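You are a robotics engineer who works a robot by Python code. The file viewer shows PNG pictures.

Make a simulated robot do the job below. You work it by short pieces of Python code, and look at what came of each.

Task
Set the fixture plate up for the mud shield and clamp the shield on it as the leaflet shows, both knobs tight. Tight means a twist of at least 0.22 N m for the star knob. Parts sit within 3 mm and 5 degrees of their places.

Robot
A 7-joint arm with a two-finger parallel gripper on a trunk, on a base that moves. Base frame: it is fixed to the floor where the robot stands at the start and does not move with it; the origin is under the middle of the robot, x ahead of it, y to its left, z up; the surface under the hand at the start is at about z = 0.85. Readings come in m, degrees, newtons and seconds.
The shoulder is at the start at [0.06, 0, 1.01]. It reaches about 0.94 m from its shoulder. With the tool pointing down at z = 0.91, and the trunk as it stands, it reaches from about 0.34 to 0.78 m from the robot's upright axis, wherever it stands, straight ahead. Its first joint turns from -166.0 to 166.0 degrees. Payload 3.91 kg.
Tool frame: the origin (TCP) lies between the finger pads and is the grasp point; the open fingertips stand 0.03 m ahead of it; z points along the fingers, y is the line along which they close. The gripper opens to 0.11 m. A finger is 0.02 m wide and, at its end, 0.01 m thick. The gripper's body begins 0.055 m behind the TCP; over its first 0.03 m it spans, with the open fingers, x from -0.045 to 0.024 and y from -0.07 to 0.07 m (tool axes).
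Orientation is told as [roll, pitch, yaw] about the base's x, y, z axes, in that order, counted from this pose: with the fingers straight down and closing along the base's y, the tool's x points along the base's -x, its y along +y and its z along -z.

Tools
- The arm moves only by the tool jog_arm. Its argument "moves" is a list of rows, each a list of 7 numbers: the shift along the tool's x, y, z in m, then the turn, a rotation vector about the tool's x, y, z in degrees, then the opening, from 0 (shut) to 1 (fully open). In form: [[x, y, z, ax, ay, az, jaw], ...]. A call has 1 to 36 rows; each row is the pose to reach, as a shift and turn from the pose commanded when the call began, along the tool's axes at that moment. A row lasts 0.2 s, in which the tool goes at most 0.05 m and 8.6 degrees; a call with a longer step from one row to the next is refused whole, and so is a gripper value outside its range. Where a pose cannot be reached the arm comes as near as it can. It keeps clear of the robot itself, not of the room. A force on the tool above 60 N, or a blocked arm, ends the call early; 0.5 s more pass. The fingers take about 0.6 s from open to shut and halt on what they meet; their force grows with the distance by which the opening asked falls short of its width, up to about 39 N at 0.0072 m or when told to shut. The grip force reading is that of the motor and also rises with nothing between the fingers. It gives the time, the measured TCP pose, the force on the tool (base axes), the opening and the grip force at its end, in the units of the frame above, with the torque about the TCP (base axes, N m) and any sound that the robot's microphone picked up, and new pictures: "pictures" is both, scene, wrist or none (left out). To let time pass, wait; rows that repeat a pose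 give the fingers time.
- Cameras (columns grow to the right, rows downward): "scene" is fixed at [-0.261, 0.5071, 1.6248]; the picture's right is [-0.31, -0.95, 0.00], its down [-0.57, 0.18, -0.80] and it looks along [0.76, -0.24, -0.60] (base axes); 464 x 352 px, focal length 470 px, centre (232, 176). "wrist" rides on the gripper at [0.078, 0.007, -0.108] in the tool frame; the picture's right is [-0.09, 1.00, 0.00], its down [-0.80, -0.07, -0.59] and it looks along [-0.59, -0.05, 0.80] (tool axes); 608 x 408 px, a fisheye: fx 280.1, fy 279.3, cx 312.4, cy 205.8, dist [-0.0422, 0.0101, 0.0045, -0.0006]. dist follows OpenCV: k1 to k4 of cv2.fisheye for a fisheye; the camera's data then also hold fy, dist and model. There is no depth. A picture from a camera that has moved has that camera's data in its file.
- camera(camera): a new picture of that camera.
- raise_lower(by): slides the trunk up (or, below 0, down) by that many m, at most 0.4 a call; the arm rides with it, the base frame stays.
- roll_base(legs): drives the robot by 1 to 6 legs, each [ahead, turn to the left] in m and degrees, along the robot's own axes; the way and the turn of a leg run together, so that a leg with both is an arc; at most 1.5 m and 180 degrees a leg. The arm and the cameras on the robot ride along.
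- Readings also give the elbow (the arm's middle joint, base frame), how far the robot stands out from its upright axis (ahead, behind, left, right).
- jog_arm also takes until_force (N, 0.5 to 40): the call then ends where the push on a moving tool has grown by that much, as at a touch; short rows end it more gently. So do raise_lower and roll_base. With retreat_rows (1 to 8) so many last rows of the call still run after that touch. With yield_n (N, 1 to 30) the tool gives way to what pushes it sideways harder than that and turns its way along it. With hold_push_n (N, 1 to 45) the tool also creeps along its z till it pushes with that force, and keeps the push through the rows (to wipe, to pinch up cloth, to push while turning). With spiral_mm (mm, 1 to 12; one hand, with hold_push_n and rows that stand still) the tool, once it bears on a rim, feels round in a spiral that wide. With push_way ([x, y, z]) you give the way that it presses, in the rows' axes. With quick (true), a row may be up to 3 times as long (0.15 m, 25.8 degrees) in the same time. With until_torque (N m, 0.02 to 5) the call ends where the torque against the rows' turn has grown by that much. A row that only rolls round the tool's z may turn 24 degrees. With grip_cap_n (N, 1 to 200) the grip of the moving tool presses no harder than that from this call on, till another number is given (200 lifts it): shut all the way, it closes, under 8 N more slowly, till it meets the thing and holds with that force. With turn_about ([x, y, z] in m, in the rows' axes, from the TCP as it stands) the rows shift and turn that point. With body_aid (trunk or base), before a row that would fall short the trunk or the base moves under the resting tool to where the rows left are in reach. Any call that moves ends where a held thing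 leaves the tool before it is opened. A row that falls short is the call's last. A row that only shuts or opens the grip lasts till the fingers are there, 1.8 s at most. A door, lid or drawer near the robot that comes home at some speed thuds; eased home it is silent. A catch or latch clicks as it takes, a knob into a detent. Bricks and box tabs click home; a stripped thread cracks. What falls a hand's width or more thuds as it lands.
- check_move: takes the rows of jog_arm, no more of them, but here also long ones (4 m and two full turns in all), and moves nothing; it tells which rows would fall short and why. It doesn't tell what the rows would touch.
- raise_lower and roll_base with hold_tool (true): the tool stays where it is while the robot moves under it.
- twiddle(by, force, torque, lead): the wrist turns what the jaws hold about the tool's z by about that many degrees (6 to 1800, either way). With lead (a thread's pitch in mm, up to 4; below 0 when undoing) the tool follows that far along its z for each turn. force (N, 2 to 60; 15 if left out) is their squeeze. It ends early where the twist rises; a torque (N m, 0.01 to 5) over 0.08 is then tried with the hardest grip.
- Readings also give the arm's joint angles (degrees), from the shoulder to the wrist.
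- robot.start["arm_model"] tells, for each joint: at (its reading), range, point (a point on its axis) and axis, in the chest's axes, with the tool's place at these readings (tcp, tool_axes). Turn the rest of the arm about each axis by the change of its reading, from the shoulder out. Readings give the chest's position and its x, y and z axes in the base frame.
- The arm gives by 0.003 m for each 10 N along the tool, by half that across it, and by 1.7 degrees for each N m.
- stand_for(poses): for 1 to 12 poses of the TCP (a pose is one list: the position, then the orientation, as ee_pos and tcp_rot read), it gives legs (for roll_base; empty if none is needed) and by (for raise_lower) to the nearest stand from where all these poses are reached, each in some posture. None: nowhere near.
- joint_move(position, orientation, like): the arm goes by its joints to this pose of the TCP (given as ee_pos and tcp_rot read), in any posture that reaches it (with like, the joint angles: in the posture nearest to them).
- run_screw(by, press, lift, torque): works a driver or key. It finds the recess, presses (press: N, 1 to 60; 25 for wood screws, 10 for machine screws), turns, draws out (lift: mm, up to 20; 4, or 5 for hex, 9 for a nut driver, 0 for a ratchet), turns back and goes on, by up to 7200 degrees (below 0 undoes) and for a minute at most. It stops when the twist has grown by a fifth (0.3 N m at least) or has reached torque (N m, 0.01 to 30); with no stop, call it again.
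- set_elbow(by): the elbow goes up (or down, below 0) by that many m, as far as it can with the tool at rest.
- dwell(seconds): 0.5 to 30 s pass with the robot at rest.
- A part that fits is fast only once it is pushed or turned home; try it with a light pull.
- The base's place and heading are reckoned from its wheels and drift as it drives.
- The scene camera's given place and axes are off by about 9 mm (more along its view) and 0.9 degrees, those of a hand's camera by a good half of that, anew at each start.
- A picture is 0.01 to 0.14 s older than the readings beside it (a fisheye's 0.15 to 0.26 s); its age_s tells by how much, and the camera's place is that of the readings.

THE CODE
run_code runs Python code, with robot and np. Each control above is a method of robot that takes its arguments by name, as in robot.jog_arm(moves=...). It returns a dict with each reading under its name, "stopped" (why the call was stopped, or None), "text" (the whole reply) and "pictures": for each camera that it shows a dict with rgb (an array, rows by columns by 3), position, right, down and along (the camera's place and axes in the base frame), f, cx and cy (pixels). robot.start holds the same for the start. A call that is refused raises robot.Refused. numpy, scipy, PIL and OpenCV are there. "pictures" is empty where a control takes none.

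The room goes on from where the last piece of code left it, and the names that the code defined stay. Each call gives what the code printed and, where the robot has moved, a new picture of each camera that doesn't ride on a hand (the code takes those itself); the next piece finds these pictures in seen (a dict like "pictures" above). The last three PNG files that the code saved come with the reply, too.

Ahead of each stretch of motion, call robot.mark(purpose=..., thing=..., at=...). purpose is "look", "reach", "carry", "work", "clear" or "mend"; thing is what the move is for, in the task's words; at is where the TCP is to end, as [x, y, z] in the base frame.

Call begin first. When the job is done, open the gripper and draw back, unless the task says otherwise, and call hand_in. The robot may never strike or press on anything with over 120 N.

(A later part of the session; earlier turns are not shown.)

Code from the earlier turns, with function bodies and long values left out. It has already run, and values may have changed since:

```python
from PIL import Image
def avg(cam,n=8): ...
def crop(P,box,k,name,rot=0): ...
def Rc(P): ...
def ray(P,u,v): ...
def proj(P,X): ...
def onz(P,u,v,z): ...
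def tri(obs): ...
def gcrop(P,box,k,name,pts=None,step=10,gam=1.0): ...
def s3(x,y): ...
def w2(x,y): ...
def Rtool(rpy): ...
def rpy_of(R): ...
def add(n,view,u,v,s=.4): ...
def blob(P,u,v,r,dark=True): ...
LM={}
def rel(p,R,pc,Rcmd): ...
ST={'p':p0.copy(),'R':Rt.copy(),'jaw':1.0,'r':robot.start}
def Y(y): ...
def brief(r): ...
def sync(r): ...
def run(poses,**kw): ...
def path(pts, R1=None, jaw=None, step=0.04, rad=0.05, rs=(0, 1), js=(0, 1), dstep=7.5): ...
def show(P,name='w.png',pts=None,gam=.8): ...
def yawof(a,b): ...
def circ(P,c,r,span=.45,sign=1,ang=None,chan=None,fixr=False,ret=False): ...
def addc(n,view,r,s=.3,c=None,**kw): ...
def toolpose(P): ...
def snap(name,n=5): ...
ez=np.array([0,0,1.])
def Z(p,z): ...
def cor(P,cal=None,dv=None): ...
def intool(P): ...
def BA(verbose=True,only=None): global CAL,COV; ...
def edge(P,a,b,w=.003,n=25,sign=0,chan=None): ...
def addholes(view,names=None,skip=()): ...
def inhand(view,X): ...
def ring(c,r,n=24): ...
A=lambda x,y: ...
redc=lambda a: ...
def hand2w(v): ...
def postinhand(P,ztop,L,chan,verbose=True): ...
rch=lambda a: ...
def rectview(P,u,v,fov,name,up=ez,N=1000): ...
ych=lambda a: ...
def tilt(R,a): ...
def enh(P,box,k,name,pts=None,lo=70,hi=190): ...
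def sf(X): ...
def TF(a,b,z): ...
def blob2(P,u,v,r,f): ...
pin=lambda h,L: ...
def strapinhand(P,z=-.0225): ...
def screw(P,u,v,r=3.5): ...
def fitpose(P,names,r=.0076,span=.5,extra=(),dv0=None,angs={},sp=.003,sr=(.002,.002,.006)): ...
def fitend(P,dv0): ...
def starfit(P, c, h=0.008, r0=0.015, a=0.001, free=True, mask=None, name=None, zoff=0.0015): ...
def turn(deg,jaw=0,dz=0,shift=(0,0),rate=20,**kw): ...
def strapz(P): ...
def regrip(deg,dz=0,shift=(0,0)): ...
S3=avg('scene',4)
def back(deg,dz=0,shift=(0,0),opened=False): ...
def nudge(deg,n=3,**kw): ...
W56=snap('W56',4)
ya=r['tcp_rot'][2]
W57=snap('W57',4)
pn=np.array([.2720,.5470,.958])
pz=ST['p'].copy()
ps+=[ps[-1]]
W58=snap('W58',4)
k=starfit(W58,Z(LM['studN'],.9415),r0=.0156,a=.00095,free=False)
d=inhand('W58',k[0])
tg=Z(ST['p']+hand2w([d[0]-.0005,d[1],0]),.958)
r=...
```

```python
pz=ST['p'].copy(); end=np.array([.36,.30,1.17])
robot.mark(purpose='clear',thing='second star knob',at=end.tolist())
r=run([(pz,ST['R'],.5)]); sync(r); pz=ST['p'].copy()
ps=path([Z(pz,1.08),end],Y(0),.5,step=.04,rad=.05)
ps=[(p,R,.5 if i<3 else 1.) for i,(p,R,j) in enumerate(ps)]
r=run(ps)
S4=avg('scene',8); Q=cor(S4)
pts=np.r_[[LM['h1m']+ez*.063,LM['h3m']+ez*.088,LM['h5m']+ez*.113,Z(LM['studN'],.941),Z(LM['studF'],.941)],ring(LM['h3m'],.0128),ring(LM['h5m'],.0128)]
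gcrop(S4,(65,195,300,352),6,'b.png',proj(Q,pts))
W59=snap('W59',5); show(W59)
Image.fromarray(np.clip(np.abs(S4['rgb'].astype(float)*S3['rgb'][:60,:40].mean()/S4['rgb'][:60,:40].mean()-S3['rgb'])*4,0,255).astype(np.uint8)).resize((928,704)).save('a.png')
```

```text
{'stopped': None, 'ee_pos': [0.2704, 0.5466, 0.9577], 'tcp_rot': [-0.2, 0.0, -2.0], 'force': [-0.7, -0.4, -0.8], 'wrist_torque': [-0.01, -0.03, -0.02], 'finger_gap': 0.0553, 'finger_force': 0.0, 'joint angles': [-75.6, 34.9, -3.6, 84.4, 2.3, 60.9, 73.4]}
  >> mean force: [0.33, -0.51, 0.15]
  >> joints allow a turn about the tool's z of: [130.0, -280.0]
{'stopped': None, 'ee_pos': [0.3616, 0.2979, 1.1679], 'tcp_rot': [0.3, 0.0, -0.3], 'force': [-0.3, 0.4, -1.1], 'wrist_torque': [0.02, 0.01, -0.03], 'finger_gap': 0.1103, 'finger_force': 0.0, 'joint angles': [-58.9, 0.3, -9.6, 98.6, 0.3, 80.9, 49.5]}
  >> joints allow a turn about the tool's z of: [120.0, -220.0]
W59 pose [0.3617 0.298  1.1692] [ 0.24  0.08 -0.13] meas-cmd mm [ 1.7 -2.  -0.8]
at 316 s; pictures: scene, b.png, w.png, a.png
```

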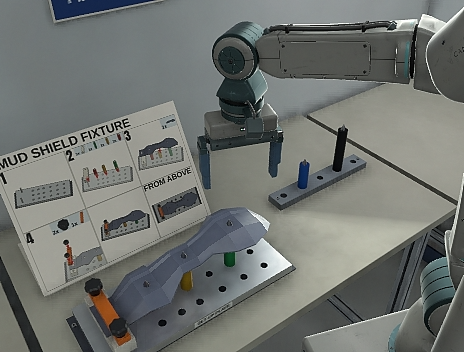

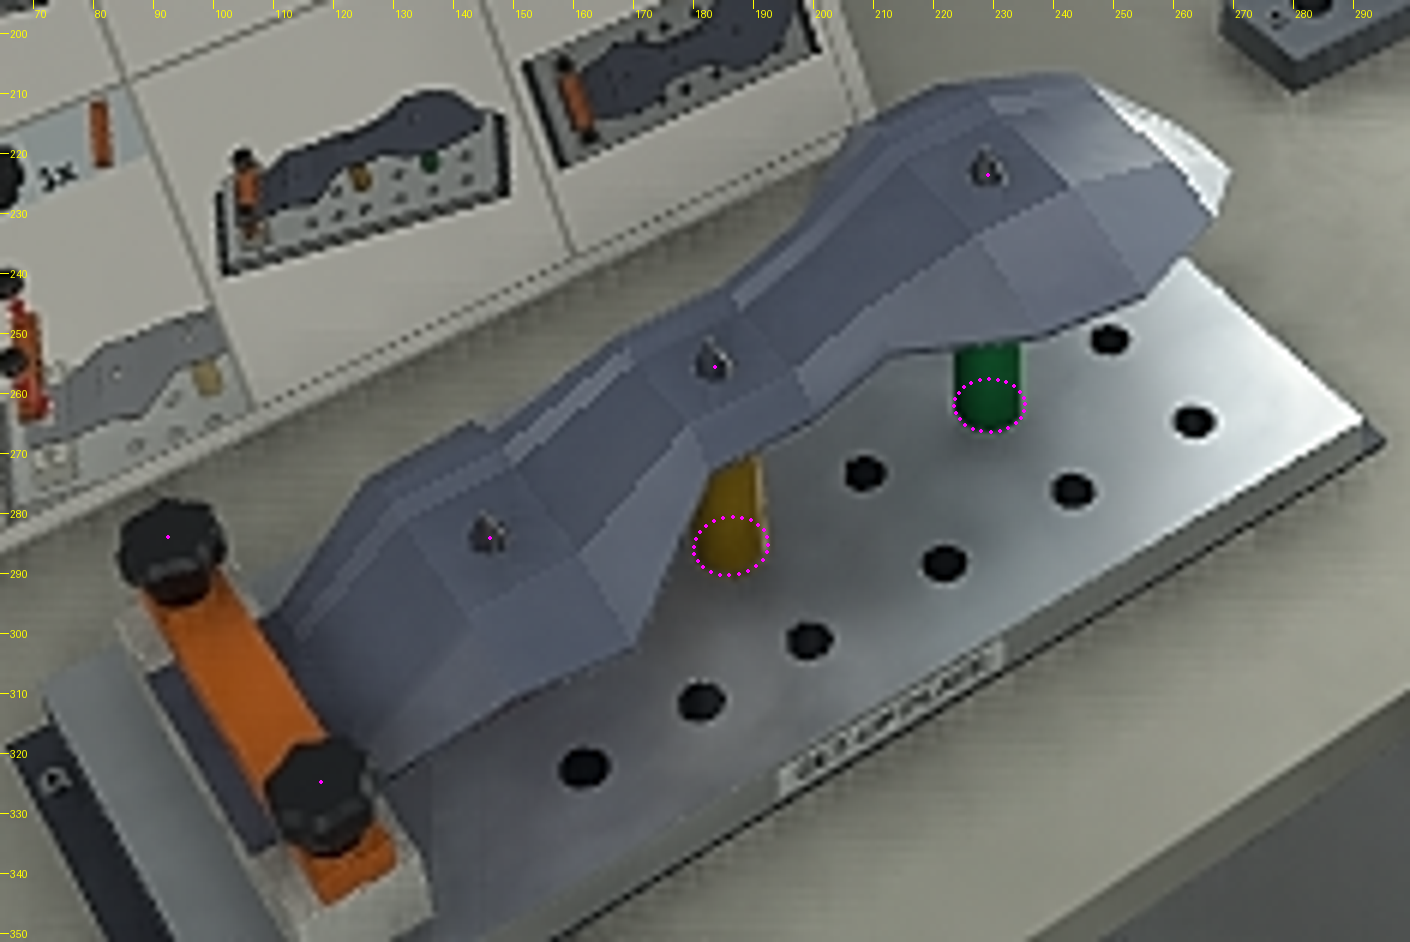

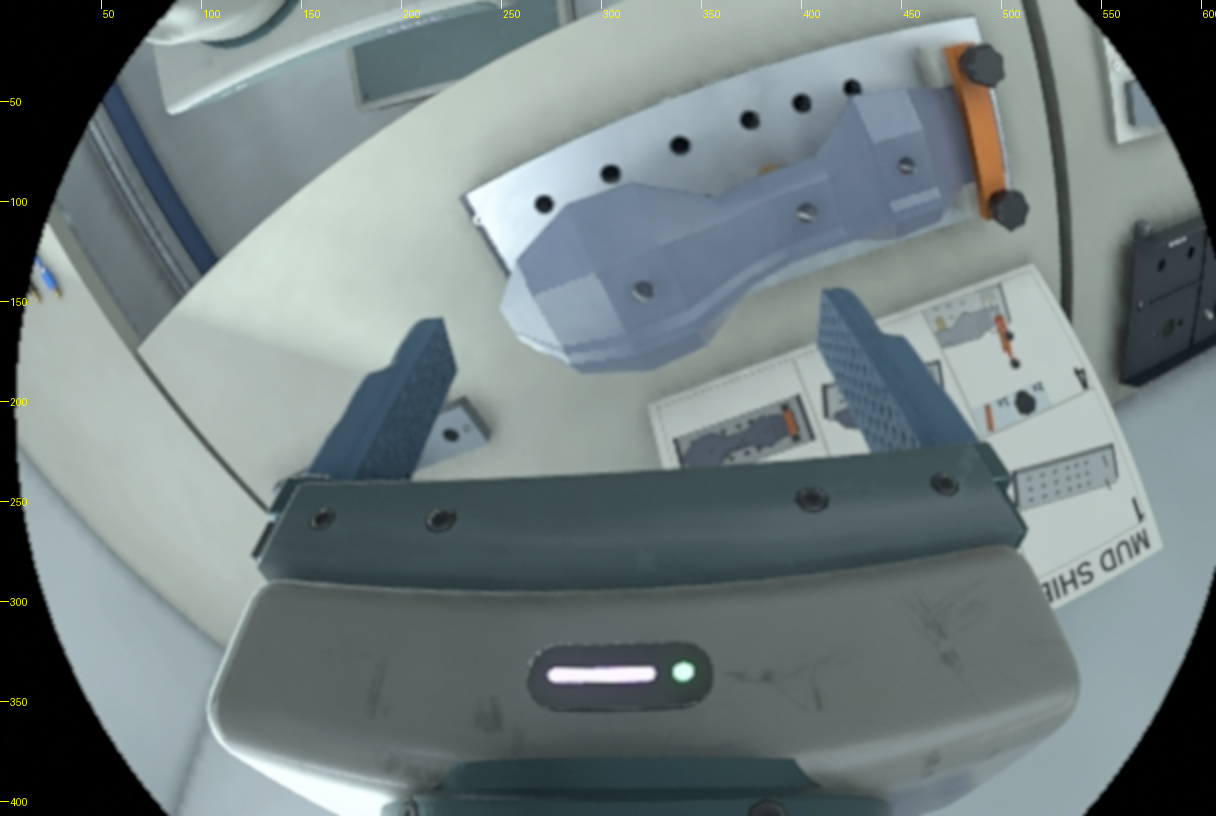

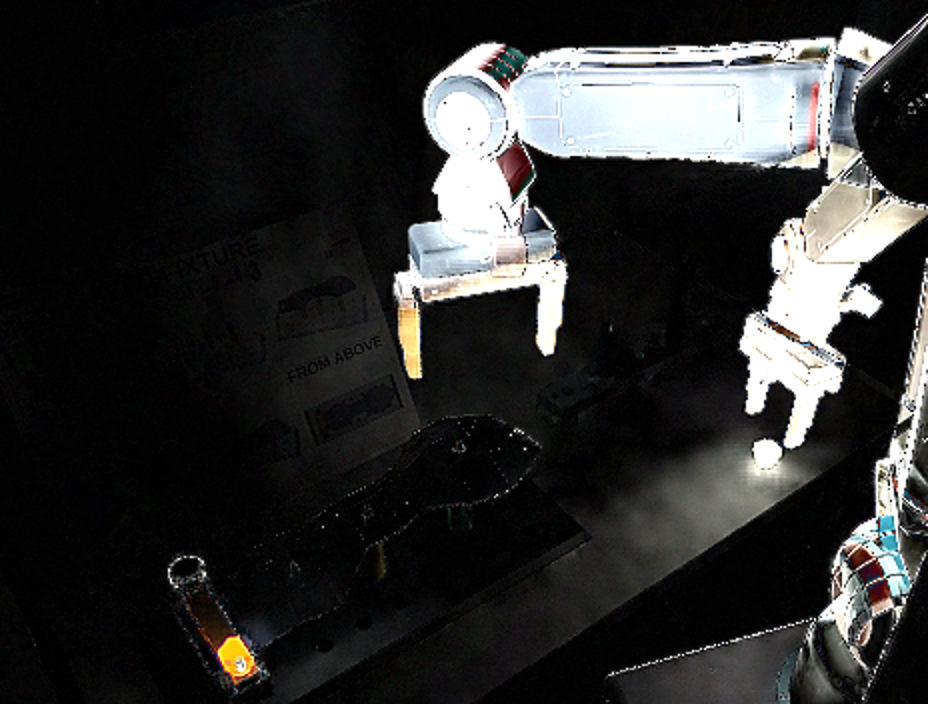

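Request:
hand_in()

```text
Handed in.
```

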